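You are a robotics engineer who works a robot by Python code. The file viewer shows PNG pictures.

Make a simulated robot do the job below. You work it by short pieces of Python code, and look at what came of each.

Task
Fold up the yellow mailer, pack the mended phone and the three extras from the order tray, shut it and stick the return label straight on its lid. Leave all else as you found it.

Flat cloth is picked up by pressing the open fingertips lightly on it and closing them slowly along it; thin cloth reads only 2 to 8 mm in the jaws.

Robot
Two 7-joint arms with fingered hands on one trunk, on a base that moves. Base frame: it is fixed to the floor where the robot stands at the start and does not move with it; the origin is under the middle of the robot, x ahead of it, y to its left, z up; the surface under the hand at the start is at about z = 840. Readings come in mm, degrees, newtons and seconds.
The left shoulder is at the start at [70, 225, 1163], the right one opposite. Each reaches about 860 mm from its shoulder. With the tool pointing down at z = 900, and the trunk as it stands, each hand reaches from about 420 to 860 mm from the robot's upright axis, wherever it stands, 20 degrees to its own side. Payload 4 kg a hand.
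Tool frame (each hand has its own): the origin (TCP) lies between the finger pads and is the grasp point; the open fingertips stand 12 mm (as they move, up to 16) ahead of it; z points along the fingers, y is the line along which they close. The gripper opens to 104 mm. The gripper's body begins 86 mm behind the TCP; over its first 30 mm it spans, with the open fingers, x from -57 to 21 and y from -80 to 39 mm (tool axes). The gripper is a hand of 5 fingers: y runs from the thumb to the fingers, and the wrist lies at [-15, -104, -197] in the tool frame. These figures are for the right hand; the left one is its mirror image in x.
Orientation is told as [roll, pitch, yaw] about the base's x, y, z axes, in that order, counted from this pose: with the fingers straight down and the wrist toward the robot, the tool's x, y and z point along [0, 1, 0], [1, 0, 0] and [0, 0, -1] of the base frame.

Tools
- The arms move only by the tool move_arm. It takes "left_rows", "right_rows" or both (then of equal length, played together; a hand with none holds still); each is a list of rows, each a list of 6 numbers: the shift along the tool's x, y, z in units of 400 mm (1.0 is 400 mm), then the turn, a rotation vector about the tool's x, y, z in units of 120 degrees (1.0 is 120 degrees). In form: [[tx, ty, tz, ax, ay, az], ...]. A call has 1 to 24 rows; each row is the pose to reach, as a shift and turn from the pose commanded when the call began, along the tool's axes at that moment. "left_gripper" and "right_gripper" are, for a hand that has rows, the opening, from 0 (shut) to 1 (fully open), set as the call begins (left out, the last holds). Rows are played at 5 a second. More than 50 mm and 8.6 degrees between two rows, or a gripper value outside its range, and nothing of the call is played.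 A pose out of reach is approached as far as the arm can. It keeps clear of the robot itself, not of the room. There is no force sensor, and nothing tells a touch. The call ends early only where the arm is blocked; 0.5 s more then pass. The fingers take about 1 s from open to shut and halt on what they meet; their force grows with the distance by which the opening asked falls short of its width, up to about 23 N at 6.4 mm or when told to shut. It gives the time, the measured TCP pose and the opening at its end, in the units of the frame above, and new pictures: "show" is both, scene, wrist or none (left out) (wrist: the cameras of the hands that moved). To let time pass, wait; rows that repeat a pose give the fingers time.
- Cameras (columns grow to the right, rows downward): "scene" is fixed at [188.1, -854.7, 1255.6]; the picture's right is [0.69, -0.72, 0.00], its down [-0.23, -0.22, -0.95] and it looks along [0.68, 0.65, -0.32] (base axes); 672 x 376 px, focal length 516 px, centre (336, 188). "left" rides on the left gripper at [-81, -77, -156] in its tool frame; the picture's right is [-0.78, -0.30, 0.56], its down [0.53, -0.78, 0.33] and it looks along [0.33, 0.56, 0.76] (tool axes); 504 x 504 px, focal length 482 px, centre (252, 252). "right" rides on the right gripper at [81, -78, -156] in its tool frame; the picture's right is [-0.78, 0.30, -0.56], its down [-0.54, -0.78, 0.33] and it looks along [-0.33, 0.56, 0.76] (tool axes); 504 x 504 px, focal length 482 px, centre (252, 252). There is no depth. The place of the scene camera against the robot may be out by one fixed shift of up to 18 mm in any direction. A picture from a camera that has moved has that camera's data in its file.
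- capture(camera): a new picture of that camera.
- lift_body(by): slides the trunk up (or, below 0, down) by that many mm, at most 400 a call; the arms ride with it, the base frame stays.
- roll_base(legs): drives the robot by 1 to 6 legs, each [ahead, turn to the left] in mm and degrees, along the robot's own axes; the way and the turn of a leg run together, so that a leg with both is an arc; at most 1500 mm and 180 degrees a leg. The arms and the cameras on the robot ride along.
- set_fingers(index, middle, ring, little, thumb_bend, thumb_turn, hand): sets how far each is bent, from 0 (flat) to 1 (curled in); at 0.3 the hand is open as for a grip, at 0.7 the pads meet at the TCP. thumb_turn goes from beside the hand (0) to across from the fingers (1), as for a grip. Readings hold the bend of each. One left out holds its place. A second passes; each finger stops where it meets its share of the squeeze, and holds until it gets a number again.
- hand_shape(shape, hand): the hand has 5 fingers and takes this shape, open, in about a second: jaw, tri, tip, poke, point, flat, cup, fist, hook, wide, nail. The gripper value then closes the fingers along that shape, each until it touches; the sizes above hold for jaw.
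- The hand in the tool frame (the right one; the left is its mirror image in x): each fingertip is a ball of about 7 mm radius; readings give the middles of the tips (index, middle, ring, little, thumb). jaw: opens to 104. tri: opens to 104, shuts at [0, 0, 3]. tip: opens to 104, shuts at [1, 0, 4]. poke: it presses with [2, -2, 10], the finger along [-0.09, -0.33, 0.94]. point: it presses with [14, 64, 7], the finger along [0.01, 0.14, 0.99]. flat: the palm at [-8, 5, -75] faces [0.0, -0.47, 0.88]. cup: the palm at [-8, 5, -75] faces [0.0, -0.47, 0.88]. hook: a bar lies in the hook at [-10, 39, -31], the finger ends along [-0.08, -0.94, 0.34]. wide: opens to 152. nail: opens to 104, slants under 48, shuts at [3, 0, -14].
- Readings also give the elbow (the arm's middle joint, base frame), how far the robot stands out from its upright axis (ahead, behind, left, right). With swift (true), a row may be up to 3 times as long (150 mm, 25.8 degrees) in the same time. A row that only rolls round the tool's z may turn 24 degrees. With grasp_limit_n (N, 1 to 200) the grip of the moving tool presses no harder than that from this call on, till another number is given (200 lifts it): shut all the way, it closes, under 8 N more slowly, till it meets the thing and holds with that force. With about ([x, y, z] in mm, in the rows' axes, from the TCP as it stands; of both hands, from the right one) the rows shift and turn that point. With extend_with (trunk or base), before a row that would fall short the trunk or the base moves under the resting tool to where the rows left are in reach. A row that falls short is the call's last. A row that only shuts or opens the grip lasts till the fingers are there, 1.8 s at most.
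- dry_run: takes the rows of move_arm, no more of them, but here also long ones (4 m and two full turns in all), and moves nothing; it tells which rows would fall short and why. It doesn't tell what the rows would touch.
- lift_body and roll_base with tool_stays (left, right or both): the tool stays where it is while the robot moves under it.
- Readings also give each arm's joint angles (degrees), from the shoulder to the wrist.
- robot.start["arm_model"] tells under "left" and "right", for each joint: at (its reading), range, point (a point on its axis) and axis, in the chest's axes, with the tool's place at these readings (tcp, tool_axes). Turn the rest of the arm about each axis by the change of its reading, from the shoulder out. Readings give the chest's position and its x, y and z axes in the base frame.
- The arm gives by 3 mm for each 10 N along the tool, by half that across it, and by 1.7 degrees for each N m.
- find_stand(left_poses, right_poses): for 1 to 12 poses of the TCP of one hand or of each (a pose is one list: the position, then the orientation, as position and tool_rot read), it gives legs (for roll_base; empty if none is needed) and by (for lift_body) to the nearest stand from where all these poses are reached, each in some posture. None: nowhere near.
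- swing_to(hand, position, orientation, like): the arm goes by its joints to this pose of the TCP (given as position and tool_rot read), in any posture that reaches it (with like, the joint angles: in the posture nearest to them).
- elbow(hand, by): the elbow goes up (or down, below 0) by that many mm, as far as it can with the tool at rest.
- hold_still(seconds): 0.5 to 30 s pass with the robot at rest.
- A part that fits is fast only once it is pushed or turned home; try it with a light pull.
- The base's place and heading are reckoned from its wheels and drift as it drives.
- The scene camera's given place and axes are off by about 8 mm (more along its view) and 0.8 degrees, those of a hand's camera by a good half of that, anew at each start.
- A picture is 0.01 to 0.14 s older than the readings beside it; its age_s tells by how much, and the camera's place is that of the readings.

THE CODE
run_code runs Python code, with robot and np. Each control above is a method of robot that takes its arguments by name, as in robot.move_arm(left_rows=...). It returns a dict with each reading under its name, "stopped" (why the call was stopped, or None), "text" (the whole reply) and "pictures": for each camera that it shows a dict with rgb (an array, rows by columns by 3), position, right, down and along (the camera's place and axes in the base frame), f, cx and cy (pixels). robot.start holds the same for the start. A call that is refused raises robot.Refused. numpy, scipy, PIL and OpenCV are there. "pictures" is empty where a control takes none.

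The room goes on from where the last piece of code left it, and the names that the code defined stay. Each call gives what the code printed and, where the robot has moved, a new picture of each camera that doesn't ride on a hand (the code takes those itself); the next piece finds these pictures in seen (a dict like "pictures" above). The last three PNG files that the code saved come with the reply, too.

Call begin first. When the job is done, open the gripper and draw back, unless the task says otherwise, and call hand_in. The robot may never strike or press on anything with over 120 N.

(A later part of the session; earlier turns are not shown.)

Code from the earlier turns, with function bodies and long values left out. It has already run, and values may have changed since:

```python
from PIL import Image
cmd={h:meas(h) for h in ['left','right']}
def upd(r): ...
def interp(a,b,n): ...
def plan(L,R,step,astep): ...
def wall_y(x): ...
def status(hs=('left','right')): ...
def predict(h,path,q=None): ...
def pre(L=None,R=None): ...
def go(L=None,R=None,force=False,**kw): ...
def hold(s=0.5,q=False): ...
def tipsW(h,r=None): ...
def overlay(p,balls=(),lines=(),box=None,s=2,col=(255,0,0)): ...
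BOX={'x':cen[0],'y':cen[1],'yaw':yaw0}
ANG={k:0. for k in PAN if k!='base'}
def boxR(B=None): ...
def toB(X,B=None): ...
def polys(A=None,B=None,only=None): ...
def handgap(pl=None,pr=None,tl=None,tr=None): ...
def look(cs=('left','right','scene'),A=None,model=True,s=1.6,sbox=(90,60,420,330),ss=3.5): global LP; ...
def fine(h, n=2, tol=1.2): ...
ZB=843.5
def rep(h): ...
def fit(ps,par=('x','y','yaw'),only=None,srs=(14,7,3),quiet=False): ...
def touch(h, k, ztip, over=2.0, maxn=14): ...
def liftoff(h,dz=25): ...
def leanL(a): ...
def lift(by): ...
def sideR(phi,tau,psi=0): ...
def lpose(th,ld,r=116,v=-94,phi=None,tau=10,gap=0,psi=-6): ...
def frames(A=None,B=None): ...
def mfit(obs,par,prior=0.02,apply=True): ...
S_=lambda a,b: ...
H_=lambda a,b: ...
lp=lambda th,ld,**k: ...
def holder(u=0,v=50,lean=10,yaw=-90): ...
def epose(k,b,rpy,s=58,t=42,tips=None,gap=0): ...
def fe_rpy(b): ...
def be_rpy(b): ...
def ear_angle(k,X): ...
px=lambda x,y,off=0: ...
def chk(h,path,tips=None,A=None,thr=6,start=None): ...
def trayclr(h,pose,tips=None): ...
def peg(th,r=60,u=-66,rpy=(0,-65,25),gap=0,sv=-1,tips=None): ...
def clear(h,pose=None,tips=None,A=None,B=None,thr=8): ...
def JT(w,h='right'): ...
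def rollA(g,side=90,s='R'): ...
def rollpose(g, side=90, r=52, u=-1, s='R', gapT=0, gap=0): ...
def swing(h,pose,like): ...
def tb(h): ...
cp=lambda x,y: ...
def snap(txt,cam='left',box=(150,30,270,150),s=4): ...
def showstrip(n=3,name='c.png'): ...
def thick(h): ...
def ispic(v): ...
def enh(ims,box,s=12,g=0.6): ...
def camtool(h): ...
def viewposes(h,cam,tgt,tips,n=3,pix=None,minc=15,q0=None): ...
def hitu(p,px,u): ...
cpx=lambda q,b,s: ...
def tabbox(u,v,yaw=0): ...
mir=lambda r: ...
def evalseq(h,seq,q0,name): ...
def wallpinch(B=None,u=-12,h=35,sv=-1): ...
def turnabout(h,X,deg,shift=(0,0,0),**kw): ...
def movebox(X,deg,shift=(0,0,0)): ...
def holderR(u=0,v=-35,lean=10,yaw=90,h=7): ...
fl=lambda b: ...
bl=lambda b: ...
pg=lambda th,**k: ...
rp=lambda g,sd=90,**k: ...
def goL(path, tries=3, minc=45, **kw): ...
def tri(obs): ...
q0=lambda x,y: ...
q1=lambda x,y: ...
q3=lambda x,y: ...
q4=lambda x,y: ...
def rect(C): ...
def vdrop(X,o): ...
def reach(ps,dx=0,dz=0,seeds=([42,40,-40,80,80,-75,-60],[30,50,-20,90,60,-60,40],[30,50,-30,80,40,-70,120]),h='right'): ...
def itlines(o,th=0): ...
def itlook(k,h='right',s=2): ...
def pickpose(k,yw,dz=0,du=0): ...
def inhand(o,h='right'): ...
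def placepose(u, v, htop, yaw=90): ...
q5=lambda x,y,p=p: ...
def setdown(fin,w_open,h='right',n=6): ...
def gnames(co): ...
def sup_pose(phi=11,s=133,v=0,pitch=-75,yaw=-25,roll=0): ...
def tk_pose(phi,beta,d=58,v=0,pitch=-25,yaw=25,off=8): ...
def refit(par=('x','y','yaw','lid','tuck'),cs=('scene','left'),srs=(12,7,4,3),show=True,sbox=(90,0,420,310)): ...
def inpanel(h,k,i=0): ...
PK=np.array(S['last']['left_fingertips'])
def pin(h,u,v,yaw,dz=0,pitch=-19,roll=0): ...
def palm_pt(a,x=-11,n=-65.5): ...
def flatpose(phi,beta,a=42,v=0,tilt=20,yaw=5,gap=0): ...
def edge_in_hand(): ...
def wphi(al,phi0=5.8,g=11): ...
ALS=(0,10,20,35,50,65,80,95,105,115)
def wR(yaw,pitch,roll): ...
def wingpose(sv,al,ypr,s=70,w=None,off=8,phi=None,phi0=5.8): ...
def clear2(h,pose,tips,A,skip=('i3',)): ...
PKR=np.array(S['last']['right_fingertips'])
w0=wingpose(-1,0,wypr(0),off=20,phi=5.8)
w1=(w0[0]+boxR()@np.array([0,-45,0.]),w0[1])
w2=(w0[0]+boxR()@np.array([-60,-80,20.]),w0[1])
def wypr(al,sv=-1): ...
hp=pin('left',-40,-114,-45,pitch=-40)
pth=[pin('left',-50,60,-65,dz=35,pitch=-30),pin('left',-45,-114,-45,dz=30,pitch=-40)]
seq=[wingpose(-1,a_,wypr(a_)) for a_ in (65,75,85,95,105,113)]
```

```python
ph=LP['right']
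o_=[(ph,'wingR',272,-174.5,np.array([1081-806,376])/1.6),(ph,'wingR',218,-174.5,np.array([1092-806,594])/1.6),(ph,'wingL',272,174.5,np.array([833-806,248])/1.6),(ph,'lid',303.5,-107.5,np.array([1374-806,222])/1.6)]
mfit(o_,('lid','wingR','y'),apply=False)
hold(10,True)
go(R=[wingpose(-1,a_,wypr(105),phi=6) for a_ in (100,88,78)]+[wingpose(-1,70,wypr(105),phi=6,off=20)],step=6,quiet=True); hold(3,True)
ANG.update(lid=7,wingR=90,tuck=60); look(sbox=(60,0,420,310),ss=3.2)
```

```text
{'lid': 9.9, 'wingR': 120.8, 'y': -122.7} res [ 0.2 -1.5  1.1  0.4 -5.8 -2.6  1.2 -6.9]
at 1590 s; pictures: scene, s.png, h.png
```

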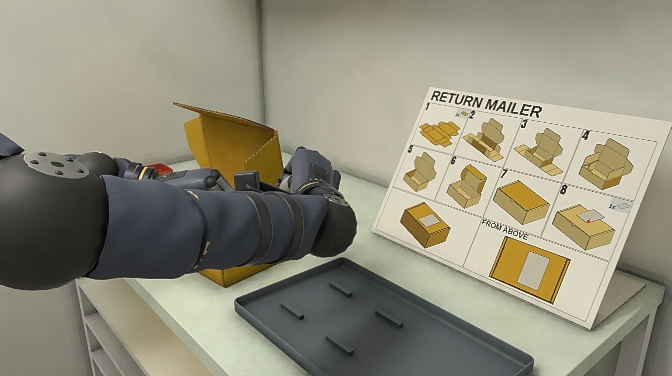

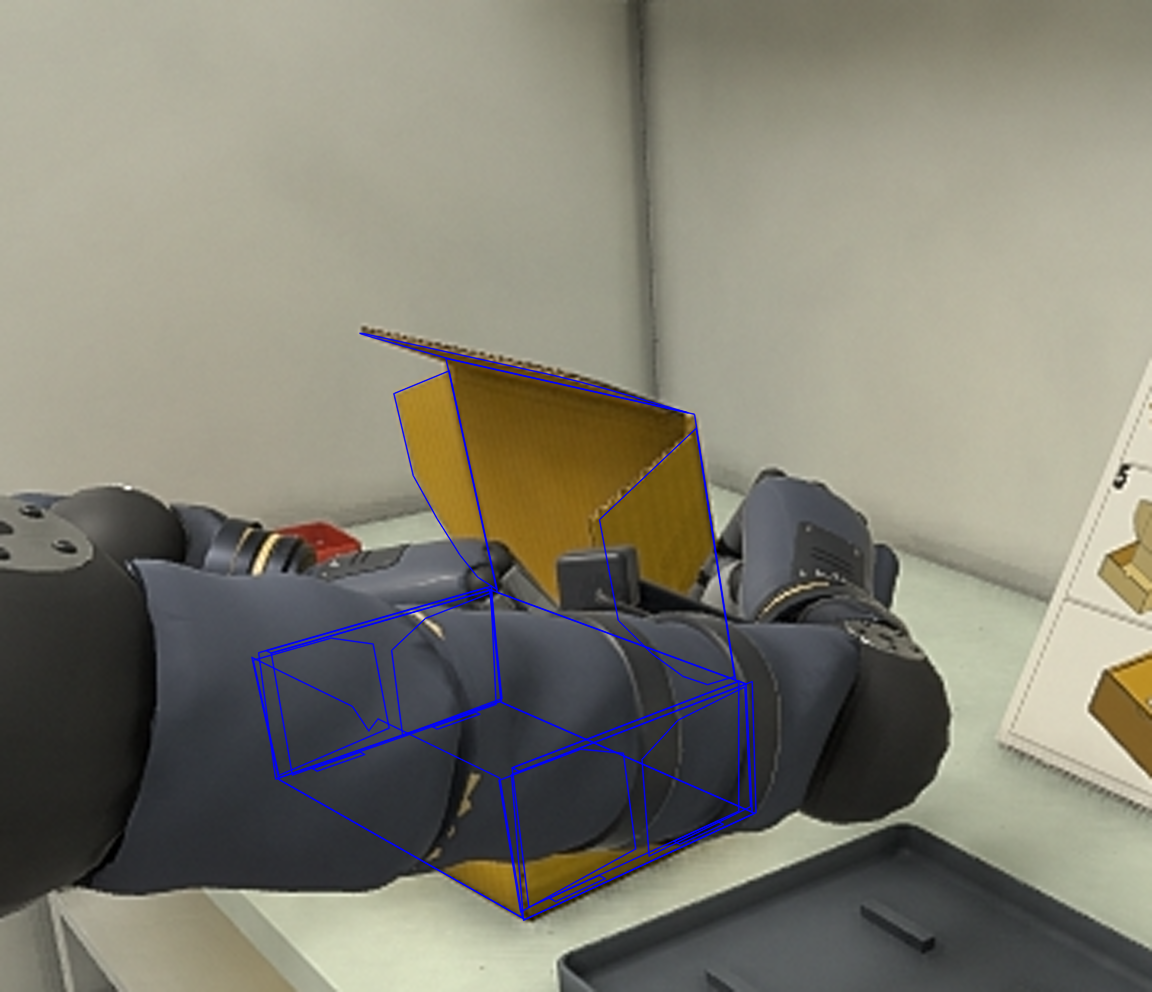

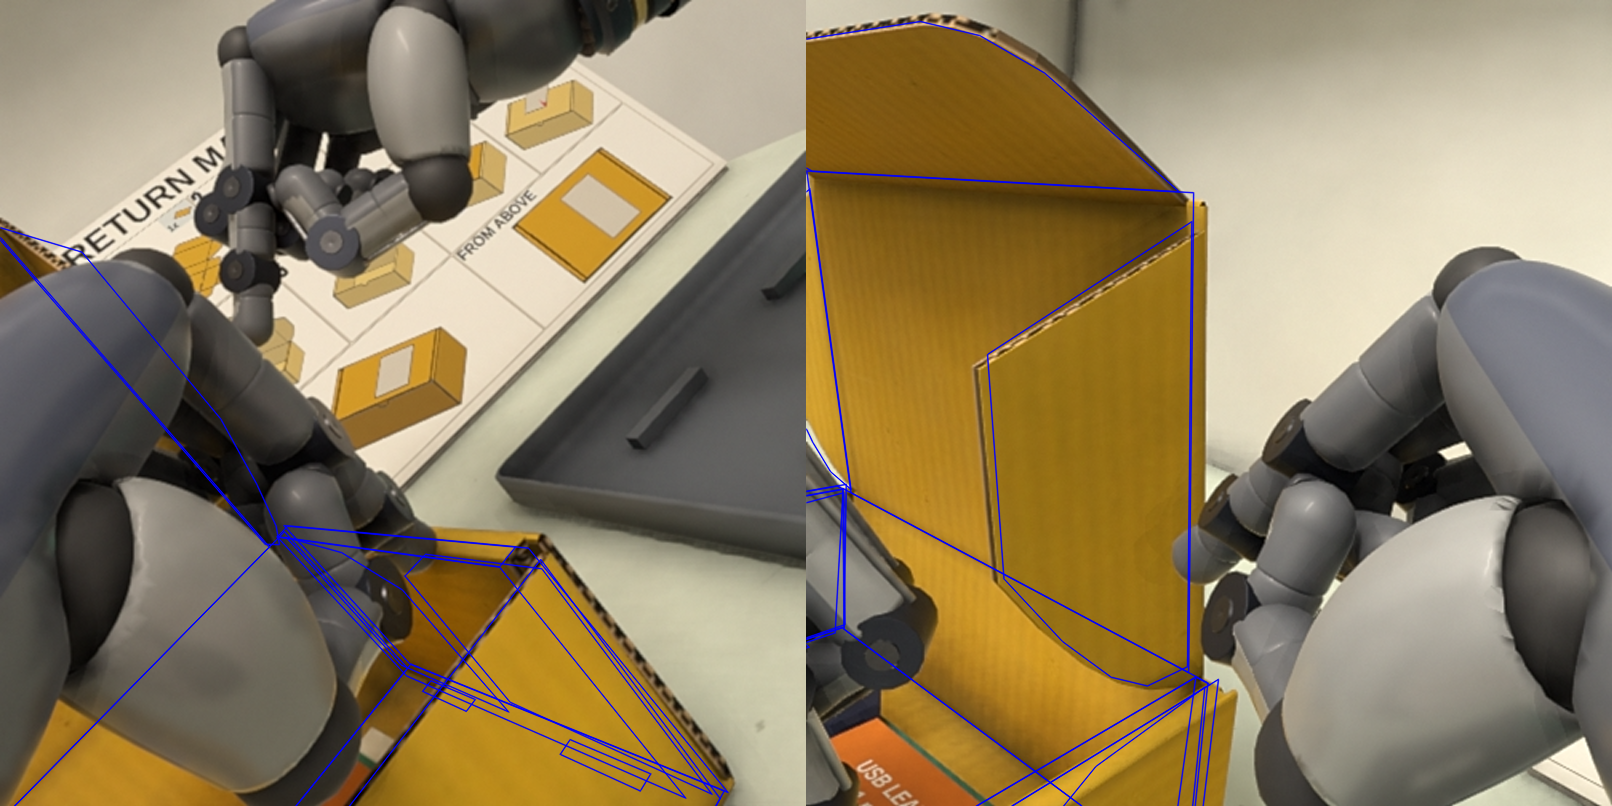

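```python
ANG.update(lid=7,wingR=96,tuck=59.5)
liftoff('left',22)
lp1=pin('left',-75,40,-50,dz=55,pitch=-40)
def wpL(a_,**k): return wingpose(1,a_,wypr(a_,1),phi0=7,**k)
w0=wpL(0,off=20,phi=7); w1=(w0[0]+boxR()@np.array([0,45,0.]),w0[1]); w2=(w0[0]+boxR()@np.array([-90,60,15.]),w0[1])
print(chk('left',[lp1,w2,w1,w0],PK,thr=20))
o=predict('left',plan([lp1,w2,w1,w0]+[wpL(a_) for a_ in ALS],None,35,7)['left'])
for q,e,el,wr in o[::4]: print(q.round(),round(e,1),el.round(),round(wall_y(el[0])-el[1]-75))
hp=pin('right',-40,114,45,pitch=-40)
o=predict('right',interp(cmd['right'],hp,14)); print(o[-1][0].round(),round(o[-1][1],1),o[-1][2].round(),clear('right',hp,PKR,{'wingL':90},thr=20))
print([(a_,handgap(wpL(a_),hp,PK,PKR)[0]) for a_ in ALS])
```

```text
{'feR': ('i3', 19.5), 'sideR': ('i3', 18.1), 'spR': ('i3', 16.6), 'inR': ('i3', 16.6), 'wingR': ('r1', 13.6), 'hand': (57, 'm1', 'i3'), 'wingL': ('t3', 11.1)}
[ 40.   5. -65.  90.  -5. -34.  44.] 0.0 [338. 235. 991.] 189
[ 42.  29. -65. 112.   8. -32.  43.] 0.0 [ 325.  369. 1025.] 56
[ 29.  36. -49. 113.  10. -25.  57.] 0.0 [ 266.  405. 1005.] 25
[ 19.  39. -34. 112.  16. -23.  71.] 0.0 [222. 421. 995.] 14
[ 33.  34. -41.  90.  24. -15.  71.] 0.0 [ 289.  394. 1013.] 34
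[ 29.  28. -39.  94.  18. -18.  69.] 0.0 [279. 369. 989.] 60
[ 36.  35. -54.  94.  22.  -4.  65.] 0.0 [ 294.  400. 1021.] 27
[ 51.  34. -72.  85.  22.  10.  66.] 0.0 [ 346.  391. 1065.] 32
[ 50.  41. -79. 104. -17. -15.  77.] 0.0 [ 319. -431. 1075.] {'front': ('t2', 10.2), 'feL': ('i3', 2.4), 'sideL': ('i3', 0.7), 'spL': ('i3', 0.0), 'inL': ('i3', 0.3), 'wingL': ('m1', 15.1)}
[(0, 78), (10, 73), (20, 68), (35, 61), (50, 50), (65, 39), (80, 31), (95, 25), (105, 19), (115, 14)]
at 1591 s; pictures: scene
```

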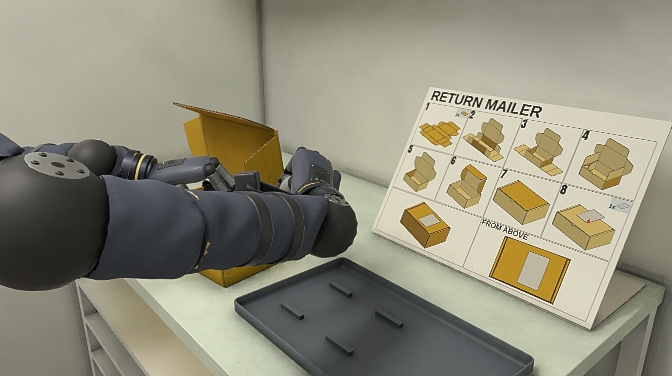

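```python
go(R=(cmd['right'][0]+[-10,-30,10],None),quiet=True)
goL([pin('left',-70,-80,-45,dz=35,pitch=-40),lp1],minc=60)
c_=cmd['left']; upd(robot.elbow(hand='left',by=-50)); cmd['left']=c_; status(['left'])
goL([w2,w1],minc=60); fine('left')
pth=[(np.array([560,-250,1000.]),wR(55,-50,20)),pin('right',-85,-20,45,dz=55,pitch=-40),pin('right',-45,114,45,dz=30,pitch=-40)]
print(chk('right',pth,PKR,thr=20)); pre(R=pth)
```

```text
left pos [575.6 -75.4 986.2] rpy [  0.2 -39.7 -48.1] w 0.0 err [0.9 1.2 0.3] 0.4° J [ 34  26 -57 112  15 -34  28]
  elbows [303. 351. 998.] [ 281. -485. 1120.] wallclr 76 chest [  50.   -0. 1243.] t 1595.7
left pos [573.2 -75.6 986.7] rpy [  0.2 -39.7 -48.1] w 0.0 err [-1.5  1.   0.8] 0.4° J [ 22  16 -41 112  26 -39   3]
  elbows [259. 301. 954.] [ 280. -487. 1122.] wallclr 130 chest [ 5.000e+01 -1.000e+00  1.242e+03] t 1596.7
left pos [724.   98.2 991. ] rpy [-56.4 -25.6  14.1] w 0.0 err [-3.   0.1 -0.7] 0.3° J [ 22  16 -15  91  46 -29  25]
  elbows [256. 307. 951.] [ 280. -485. 1122.] wallclr 124 chest [  50.   -0. 1242.] t 1599.8
{'hand': (124, 't1', 'i2')}
pred right J [ 48.  43. -74. 108.   1. -18.  59.] maxerr 0.0 elbow [ 312. -435. 1074.]
at 1601 s; pictures: scene
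```

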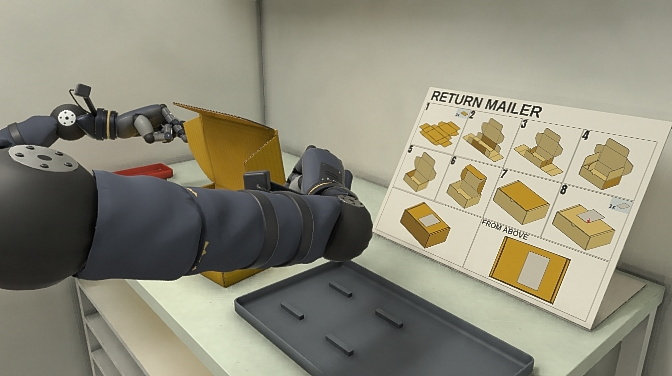

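```python
go(R=pth); fine('right'); go(R=pin('right',-40,114,45,dz=8,pitch=-40),step=12,quiet=True); fine('right'); rep('right')
look(sbox=(60,0,420,310),ss=3.2)
```

```text
right pos [604.8  -9.9 962. ] rpy [ -0.3 -40.2  47.3] w 0.1 err [ 3.  -1.1  0.7] 0.4° J [ 49  42 -74 107   1 -17  59]
  elbows [265. 309. 955.] [ 314. -433. 1077.] wallclr 121 chest [ 5.000e+01 -1.000e+00  1.243e+03] t 1604.7
right tips box [[-39.8, 111.4, 94.6], [-63.4, 91.6, 126.1]] tool [3.2, 0.6, 2.9] [5.6, -2.6, -41.0] lag [ 1.  -2.3  0.6]
at 1608 s; pictures: scene, s.png, h.png
```

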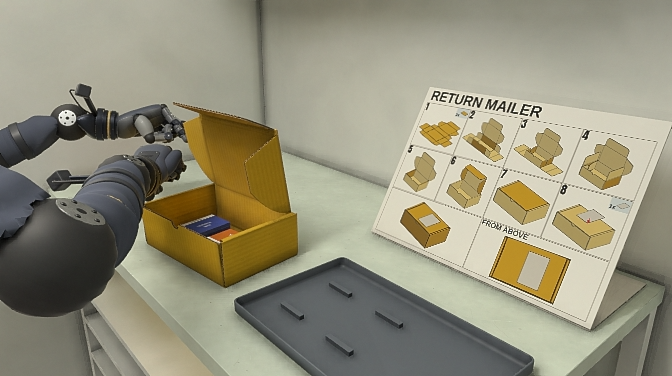

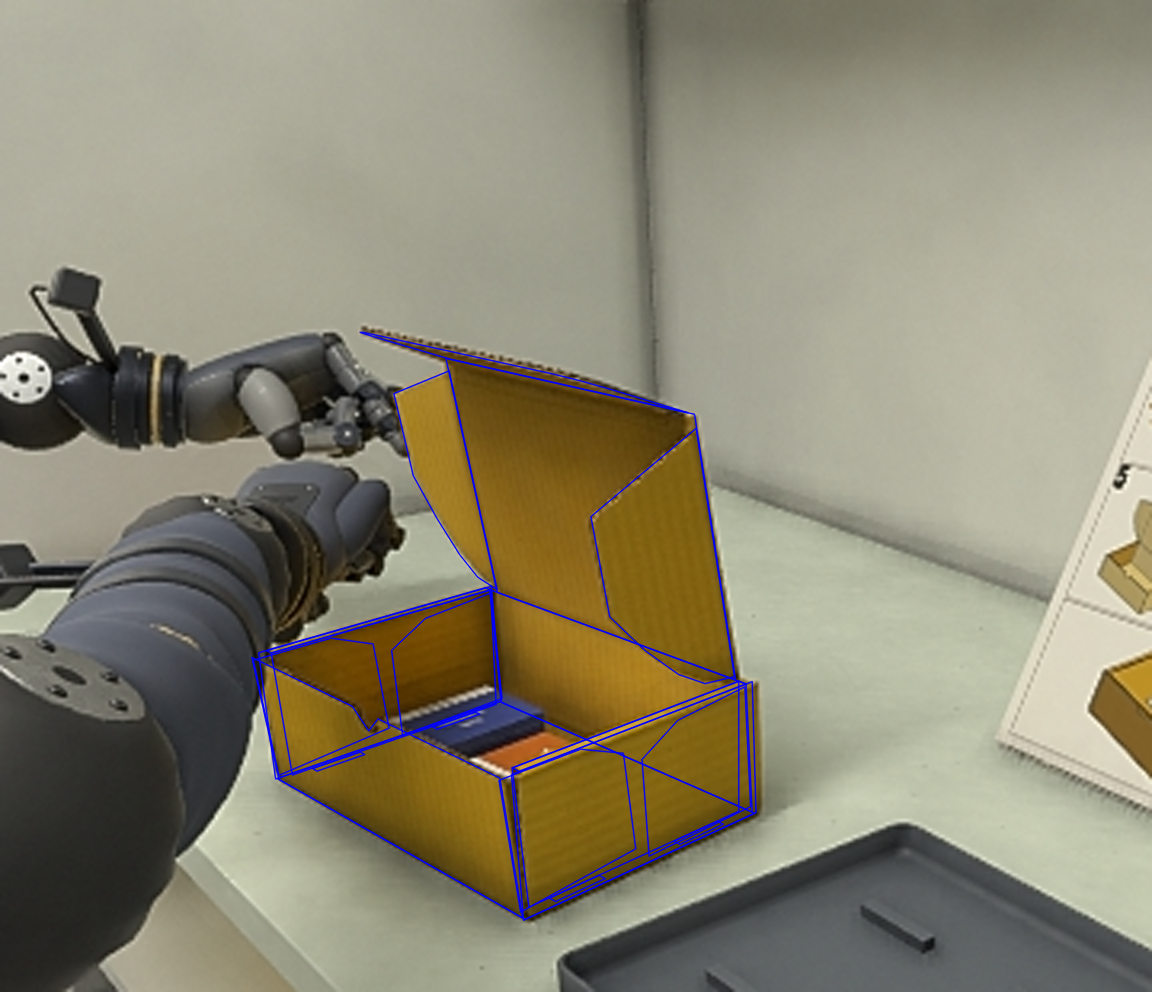

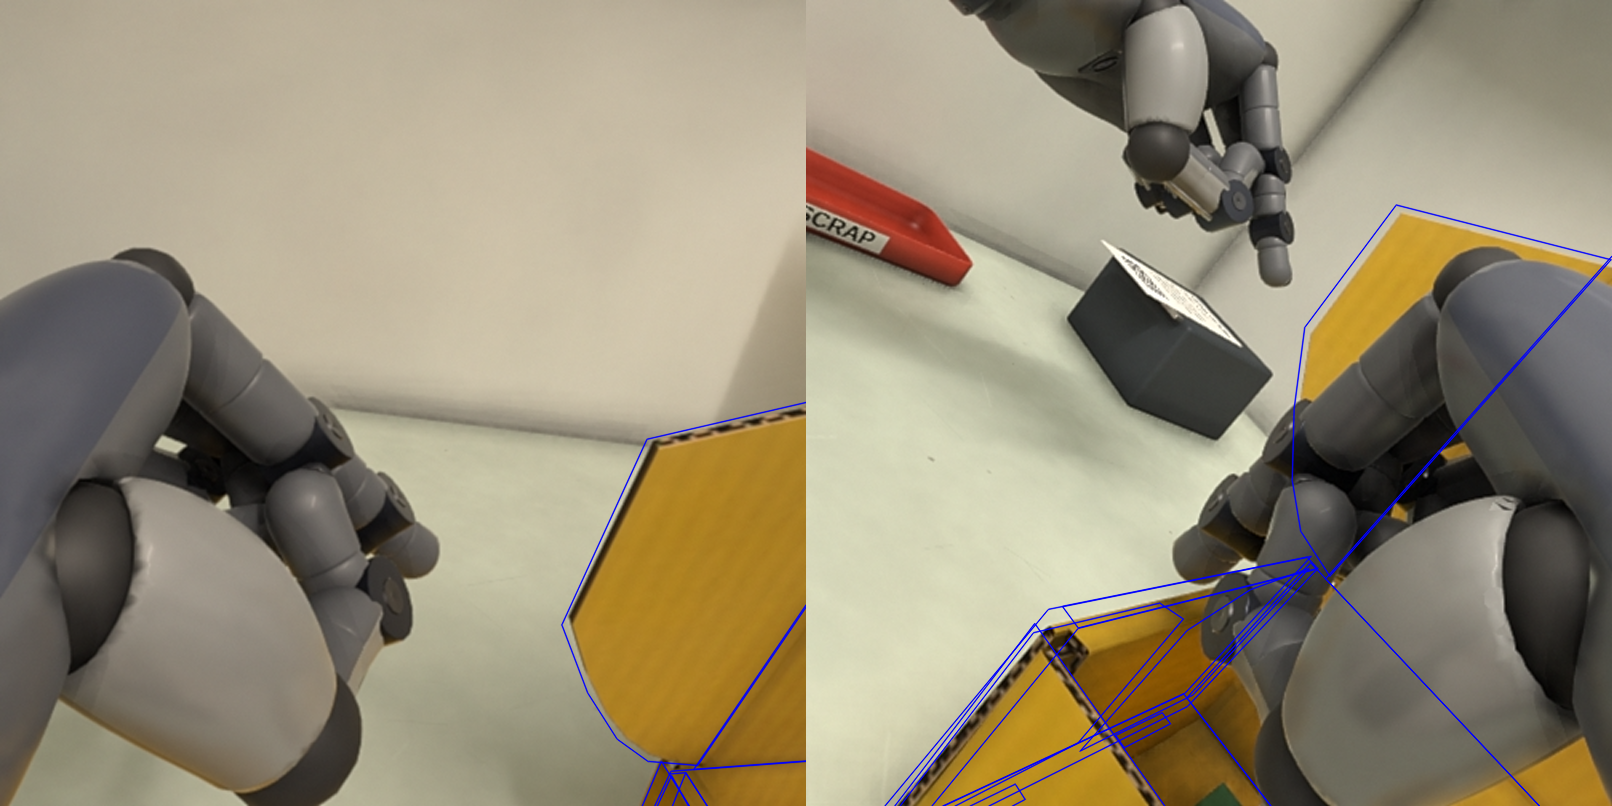

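```python
B0=dict(BOX); A0=dict(ANG)
pr=LP['right']; print(toB(pr['position']).round())
fit([pr],par=('x','y'),srs=(16,8,4)); BR_=dict(BOX)
Image.fromarray(overlay(pr,lines=polys(),balls=[tipsW('right')[0]],box=(60,270,360,504),s=4)).save('h.png')
print(toB(tipsW('right')[0]).round(1)); BOX.update(B0)
fit([LP['left']],par=('x','y'),srs=(10,5,3)); BOX.update(B0)
fit([LP['scene']],par=('x','y','yaw'),srs=(5,3)); BOX.update(B0)
```

```text
[-203.   61.  163.]
fit {'x': 650.3, 'y': -120.9} n [49] med 0.34
[-39.4 115.3  94.6]
fit {'x': 651.4, 'y': -119.4} n [17] med 0.48
fit {'x': 651.0, 'y': -119.1, 'yaw': 1.8} n [414] med 0.49
at 1608 s; pictures: h.png
```

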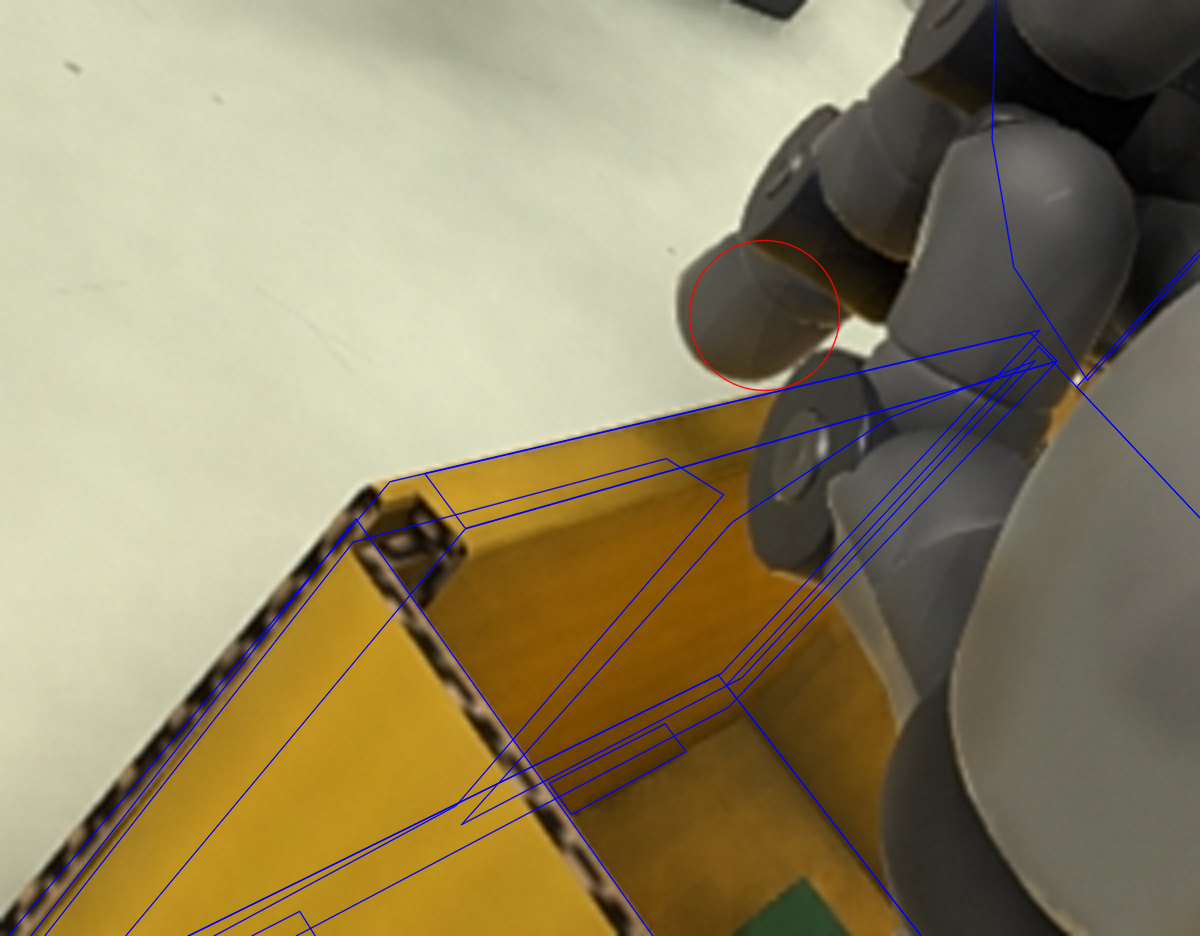

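```python
BOX.update(x=651.0,y=-119.3,yaw=1.8)
go(R=(cmd['right'][0]+[0,-0.7,-3],None),quiet=True)
touch('right',0,ZB+85,over=6.5)
w0=wpL(0,off=18,phi=7); goL(w0,step=15,minc=50); fine('left'); print(inpanel('left','wingL'))
seq=[wpL(0,phi=7)]+[wpL(a_) for a_ in (7,15,25,35,45,55)]
go(L=seq,step=6); rep('left'); rep('right')
ANG.update(lid=14,wingL=48); look(sbox=(60,0,420,310),ss=3.2)
```

```text
right tips box [[-39.5, 113.2, 81.3], [-64.1, 93.0, 112.5]] tool [2.4, 1.4, 3.3] [5.6, -2.6, -41.0] lag [ 0.7 -2.1  2.3]
left pos [727.3  50.2 989.3] rpy [-56.4 -25.6  13.6] w 0.0 err [-0.1 -0.4 -2.1] 0.2° J [ 24  10 -18  89  38 -29  29]
  elbows [267. 276. 950.] [ 300. -425. 1050.] wallclr 154 chest [ 4.900e+01 -1.000e+00  1.242e+03] t 1612.0
[224.6 164.5 -16.9]
left pos [670.9  29.7 980.1] rpy [-50.5 -34.9  -2. ] w 0.0 err [1.2 2.2 0.3] 0.5° J [ 27  28 -39  94  57 -13  21]
  elbows [270. 368. 984.] [ 304. -424. 1054.] wallclr 62 chest [ 5.000e+01 -1.000e+00  1.242e+03] t 1616.7
left tips box [[23.1, 144.2, 135.4], [6.2, 176.8, 160.1]] tool [-2.4, -1.7, 3.4] [-6.5, -3.1, -40.6] lag [1.2 2.2 0.3]
right tips box [[-41.7, 113.6, 81.7], [-64.2, 94.6, 112.6]] tool [3.0, -1.4, 1.8] [5.8, -4.0, -40.7] lag [1.1 0.1 3.4]
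at 1617 s; pictures: scene, s.png, h.png
```

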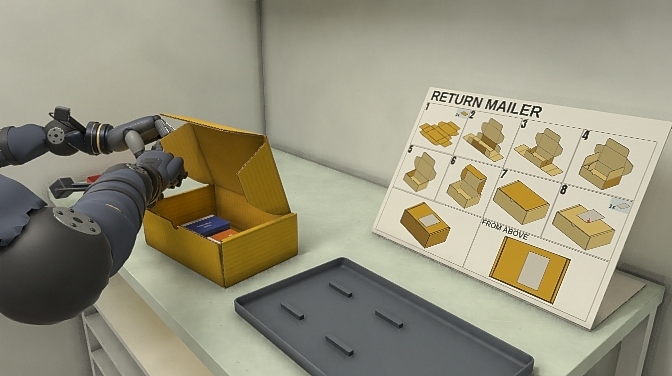

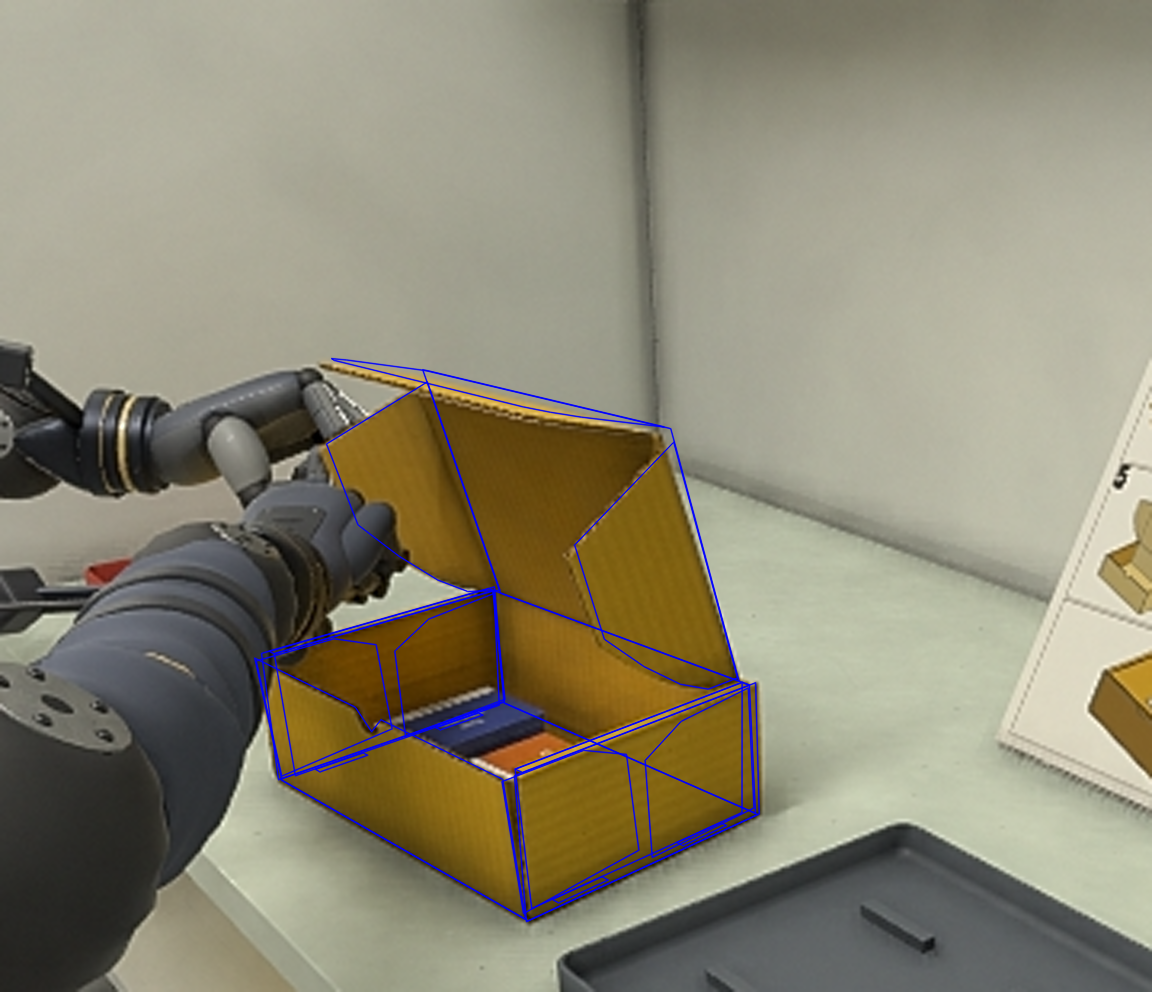

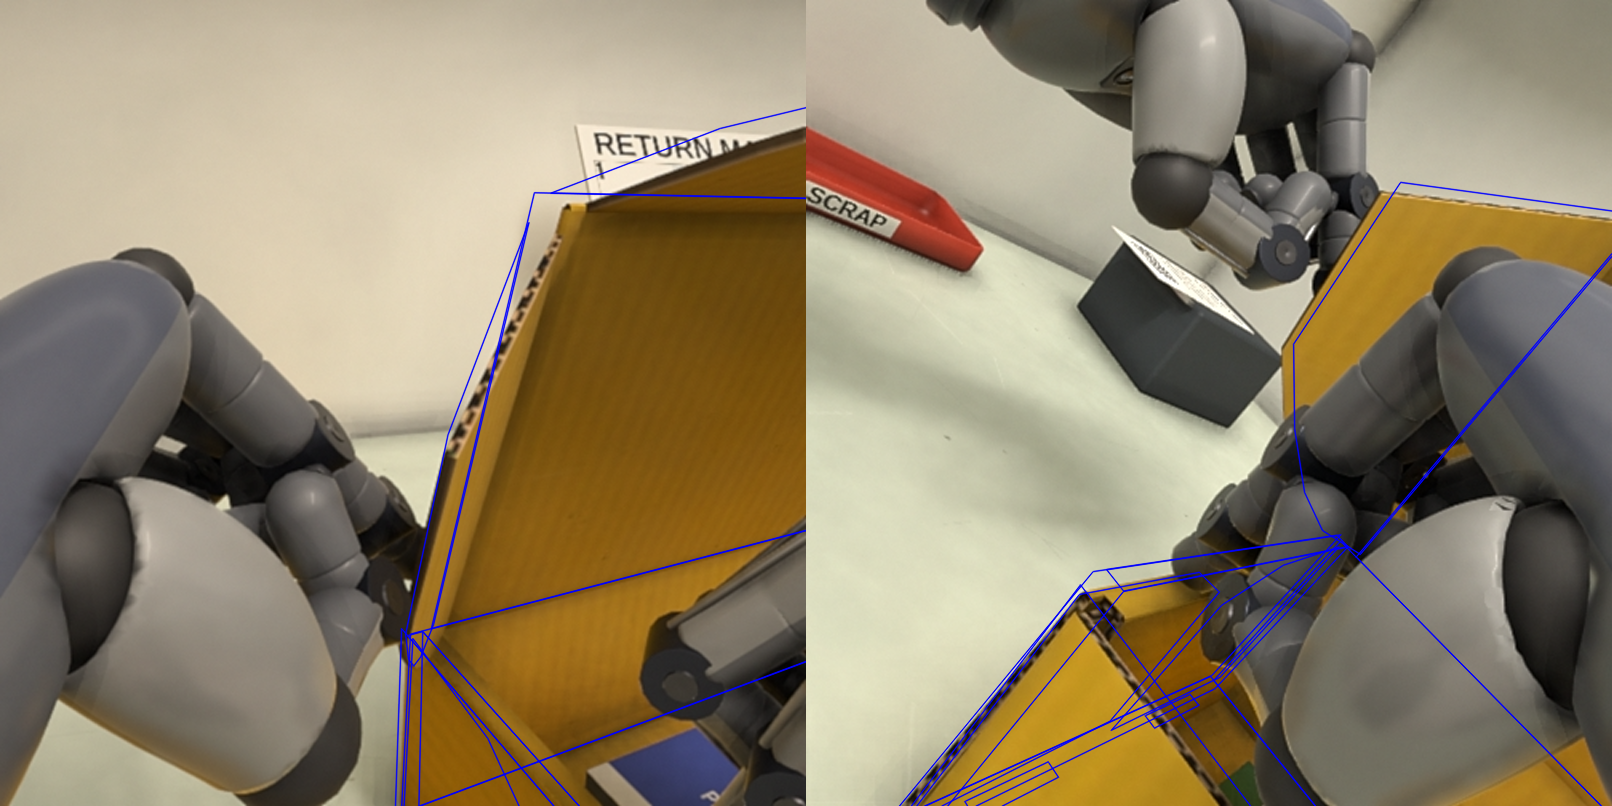

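```python
c_=cmd['left']; upd(robot.elbow(hand='left',by=-30)); cmd['left']=c_; status(['left'])
goL([wpL(a_) for a_ in (65,75,85)],step=6,minc=45)
goL([wpL(a_) for a_ in (95,102,108)],step=6,minc=45); rep('left'); rep('right')
ANG.update(lid=8,wingL=110); look(sbox=(60,0,420,310),ss=3.2); print(inpanel('left','wingL'))
```

```text
left pos [670.8  29.4 980.4] rpy [-50.5 -34.9  -2. ] w 0.0 err [1.1 1.9 0.6] 0.5° J [ 22  20 -27  94  63 -22   5]
  elbows [255. 328. 958.] [ 305. -424. 1054.] wallclr 104 chest [4.900e+01 1.000e+00 1.241e+03] t 1617.7
left pos [665.5   4.3 983.5] rpy [-47.2 -39.5 -11.1] w 0.0 err [2.6 0.3 2.1] 0.2° J [ 26  23 -34  90  84 -19 -15]
  elbows [273. 342. 974.] [ 300. -426. 1052.] wallclr 88 chest [4.900e+01 1.000e+00 1.241e+03] t 1619.4
left pos [669.3 -15.6 985.2] rpy [-43.6 -42.7 -18.7] w 0.0 err [2.9 0.6 0.6] 0.4° J [ 29  19 -33  86  95 -25 -31]
  elbows [286. 321. 973.] [ 300. -426. 1052.] wallclr 107 chest [ 5.10e+01 -1.00e+00  1.24e+03] t 1620.9
left tips box [[21.3, 100.3, 141.5], [6.0, 133.7, 164.5]] tool [-1.5, 0.4, 2.3] [-6.5, -3.1, -40.6] lag [2.9 0.6 0.6]
right tips box [[-38.9, 114.6, 78.1], [-63.7, 95.9, 109.1]] tool [2.0, 1.0, 2.8] [6.4, -2.8, -40.7] lag [ 1.4  0.1 -1. ]
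[225.8 148.9  -8.1]
at 1621 s; pictures: scene, s.png, h.png
```

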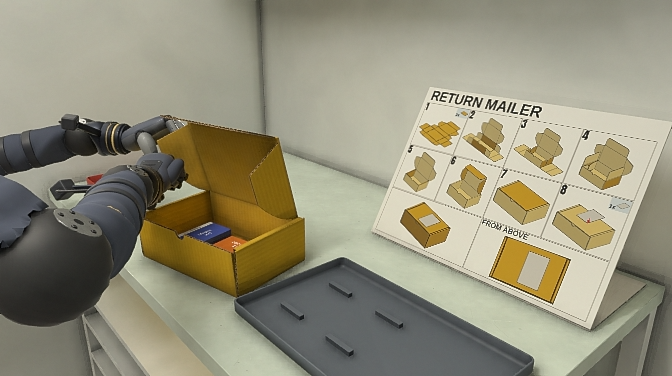

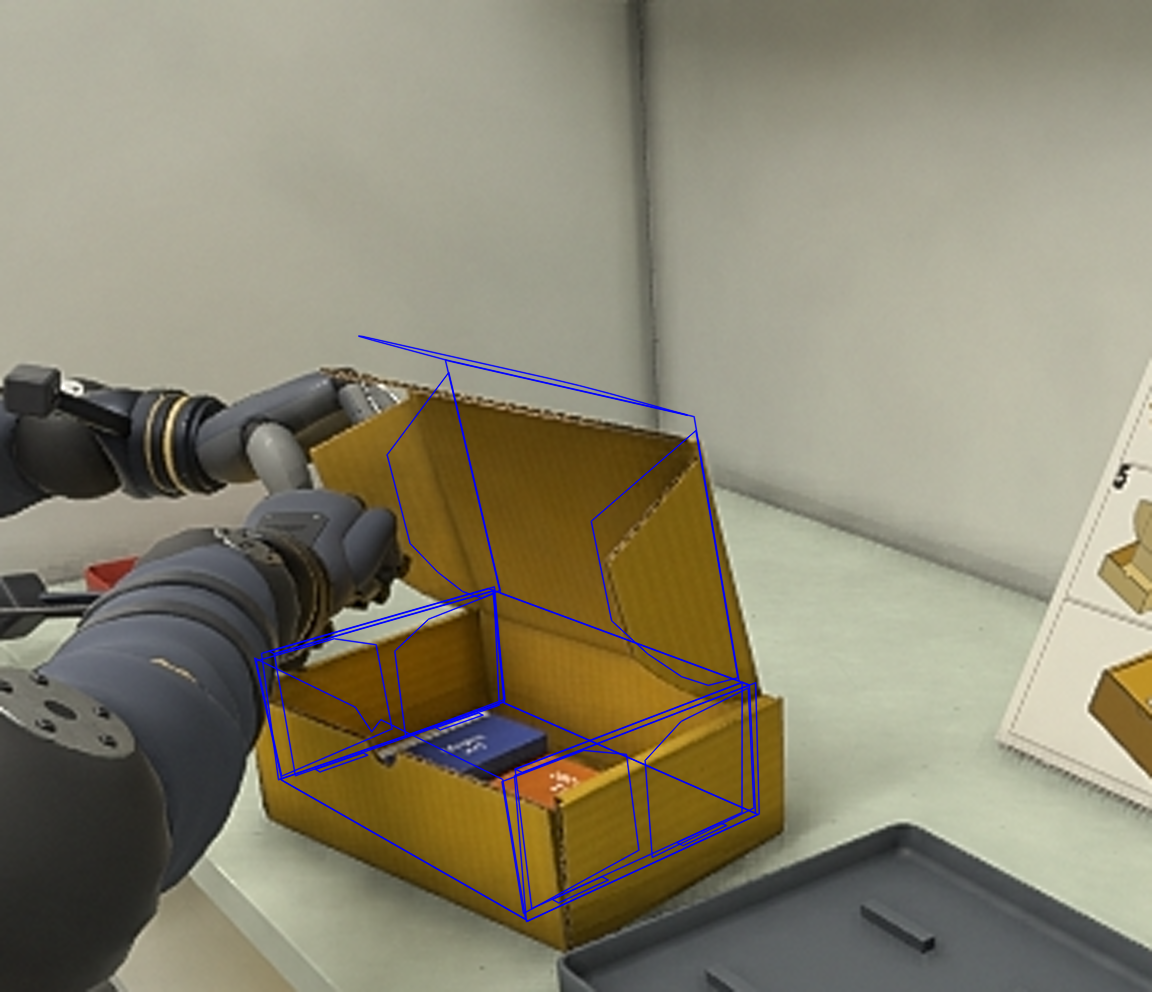

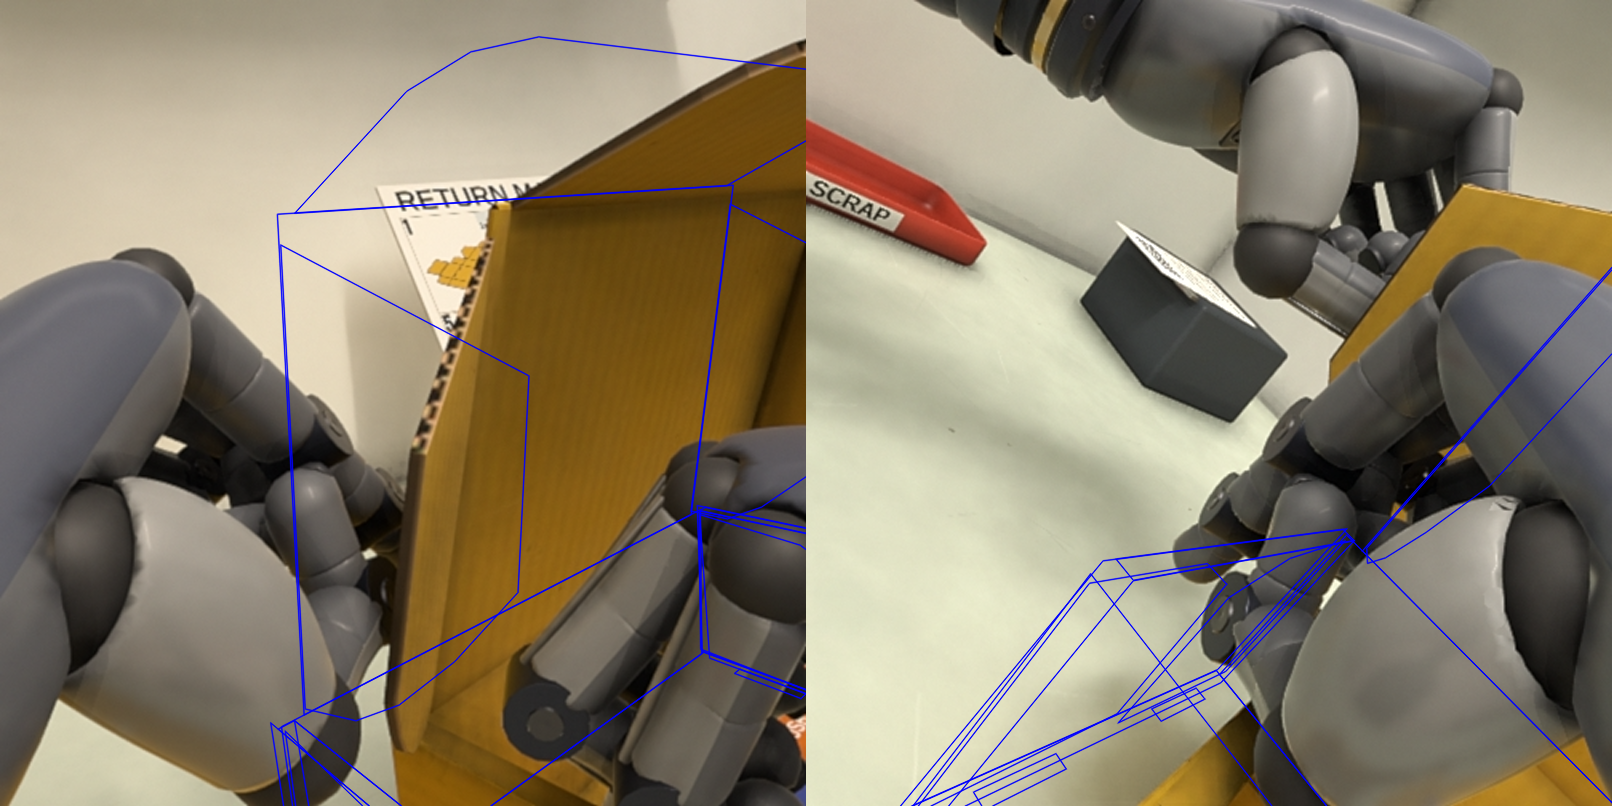

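```python
go(L=(cmd['left'][0]+[18,35,0],None),step=6,quiet=True)
go(R=(cmd['right'][0]+[-25,0,25],None),step=8,quiet=True); hold(0.5,True)
BOX.update(x=636,y=-152,yaw=8); ANG.update(lid=7,wingL=20)
refit(par=('x','y','yaw','lid'),cs=('scene',),srs=(20,12,6,3),show=False); refit(par=('x','y','yaw','lid','wingL','wingR'),cs=('scene','left'),srs=(8,5,3,3),sbox=(60,0,420,330))
```

```text
fit {'x': 634.1, 'y': -152.9, 'yaw': 7.9, 'lid': 11.0} n [406] med 0.57
fit {'x': 634.2, 'y': -152.9, 'yaw': 7.9, 'lid': 11.1, 'wingL': 24.1, 'wingR': 92.9} n [404, 7] med 0.50
at 1625 s; pictures: scene, s.png, h.png
```

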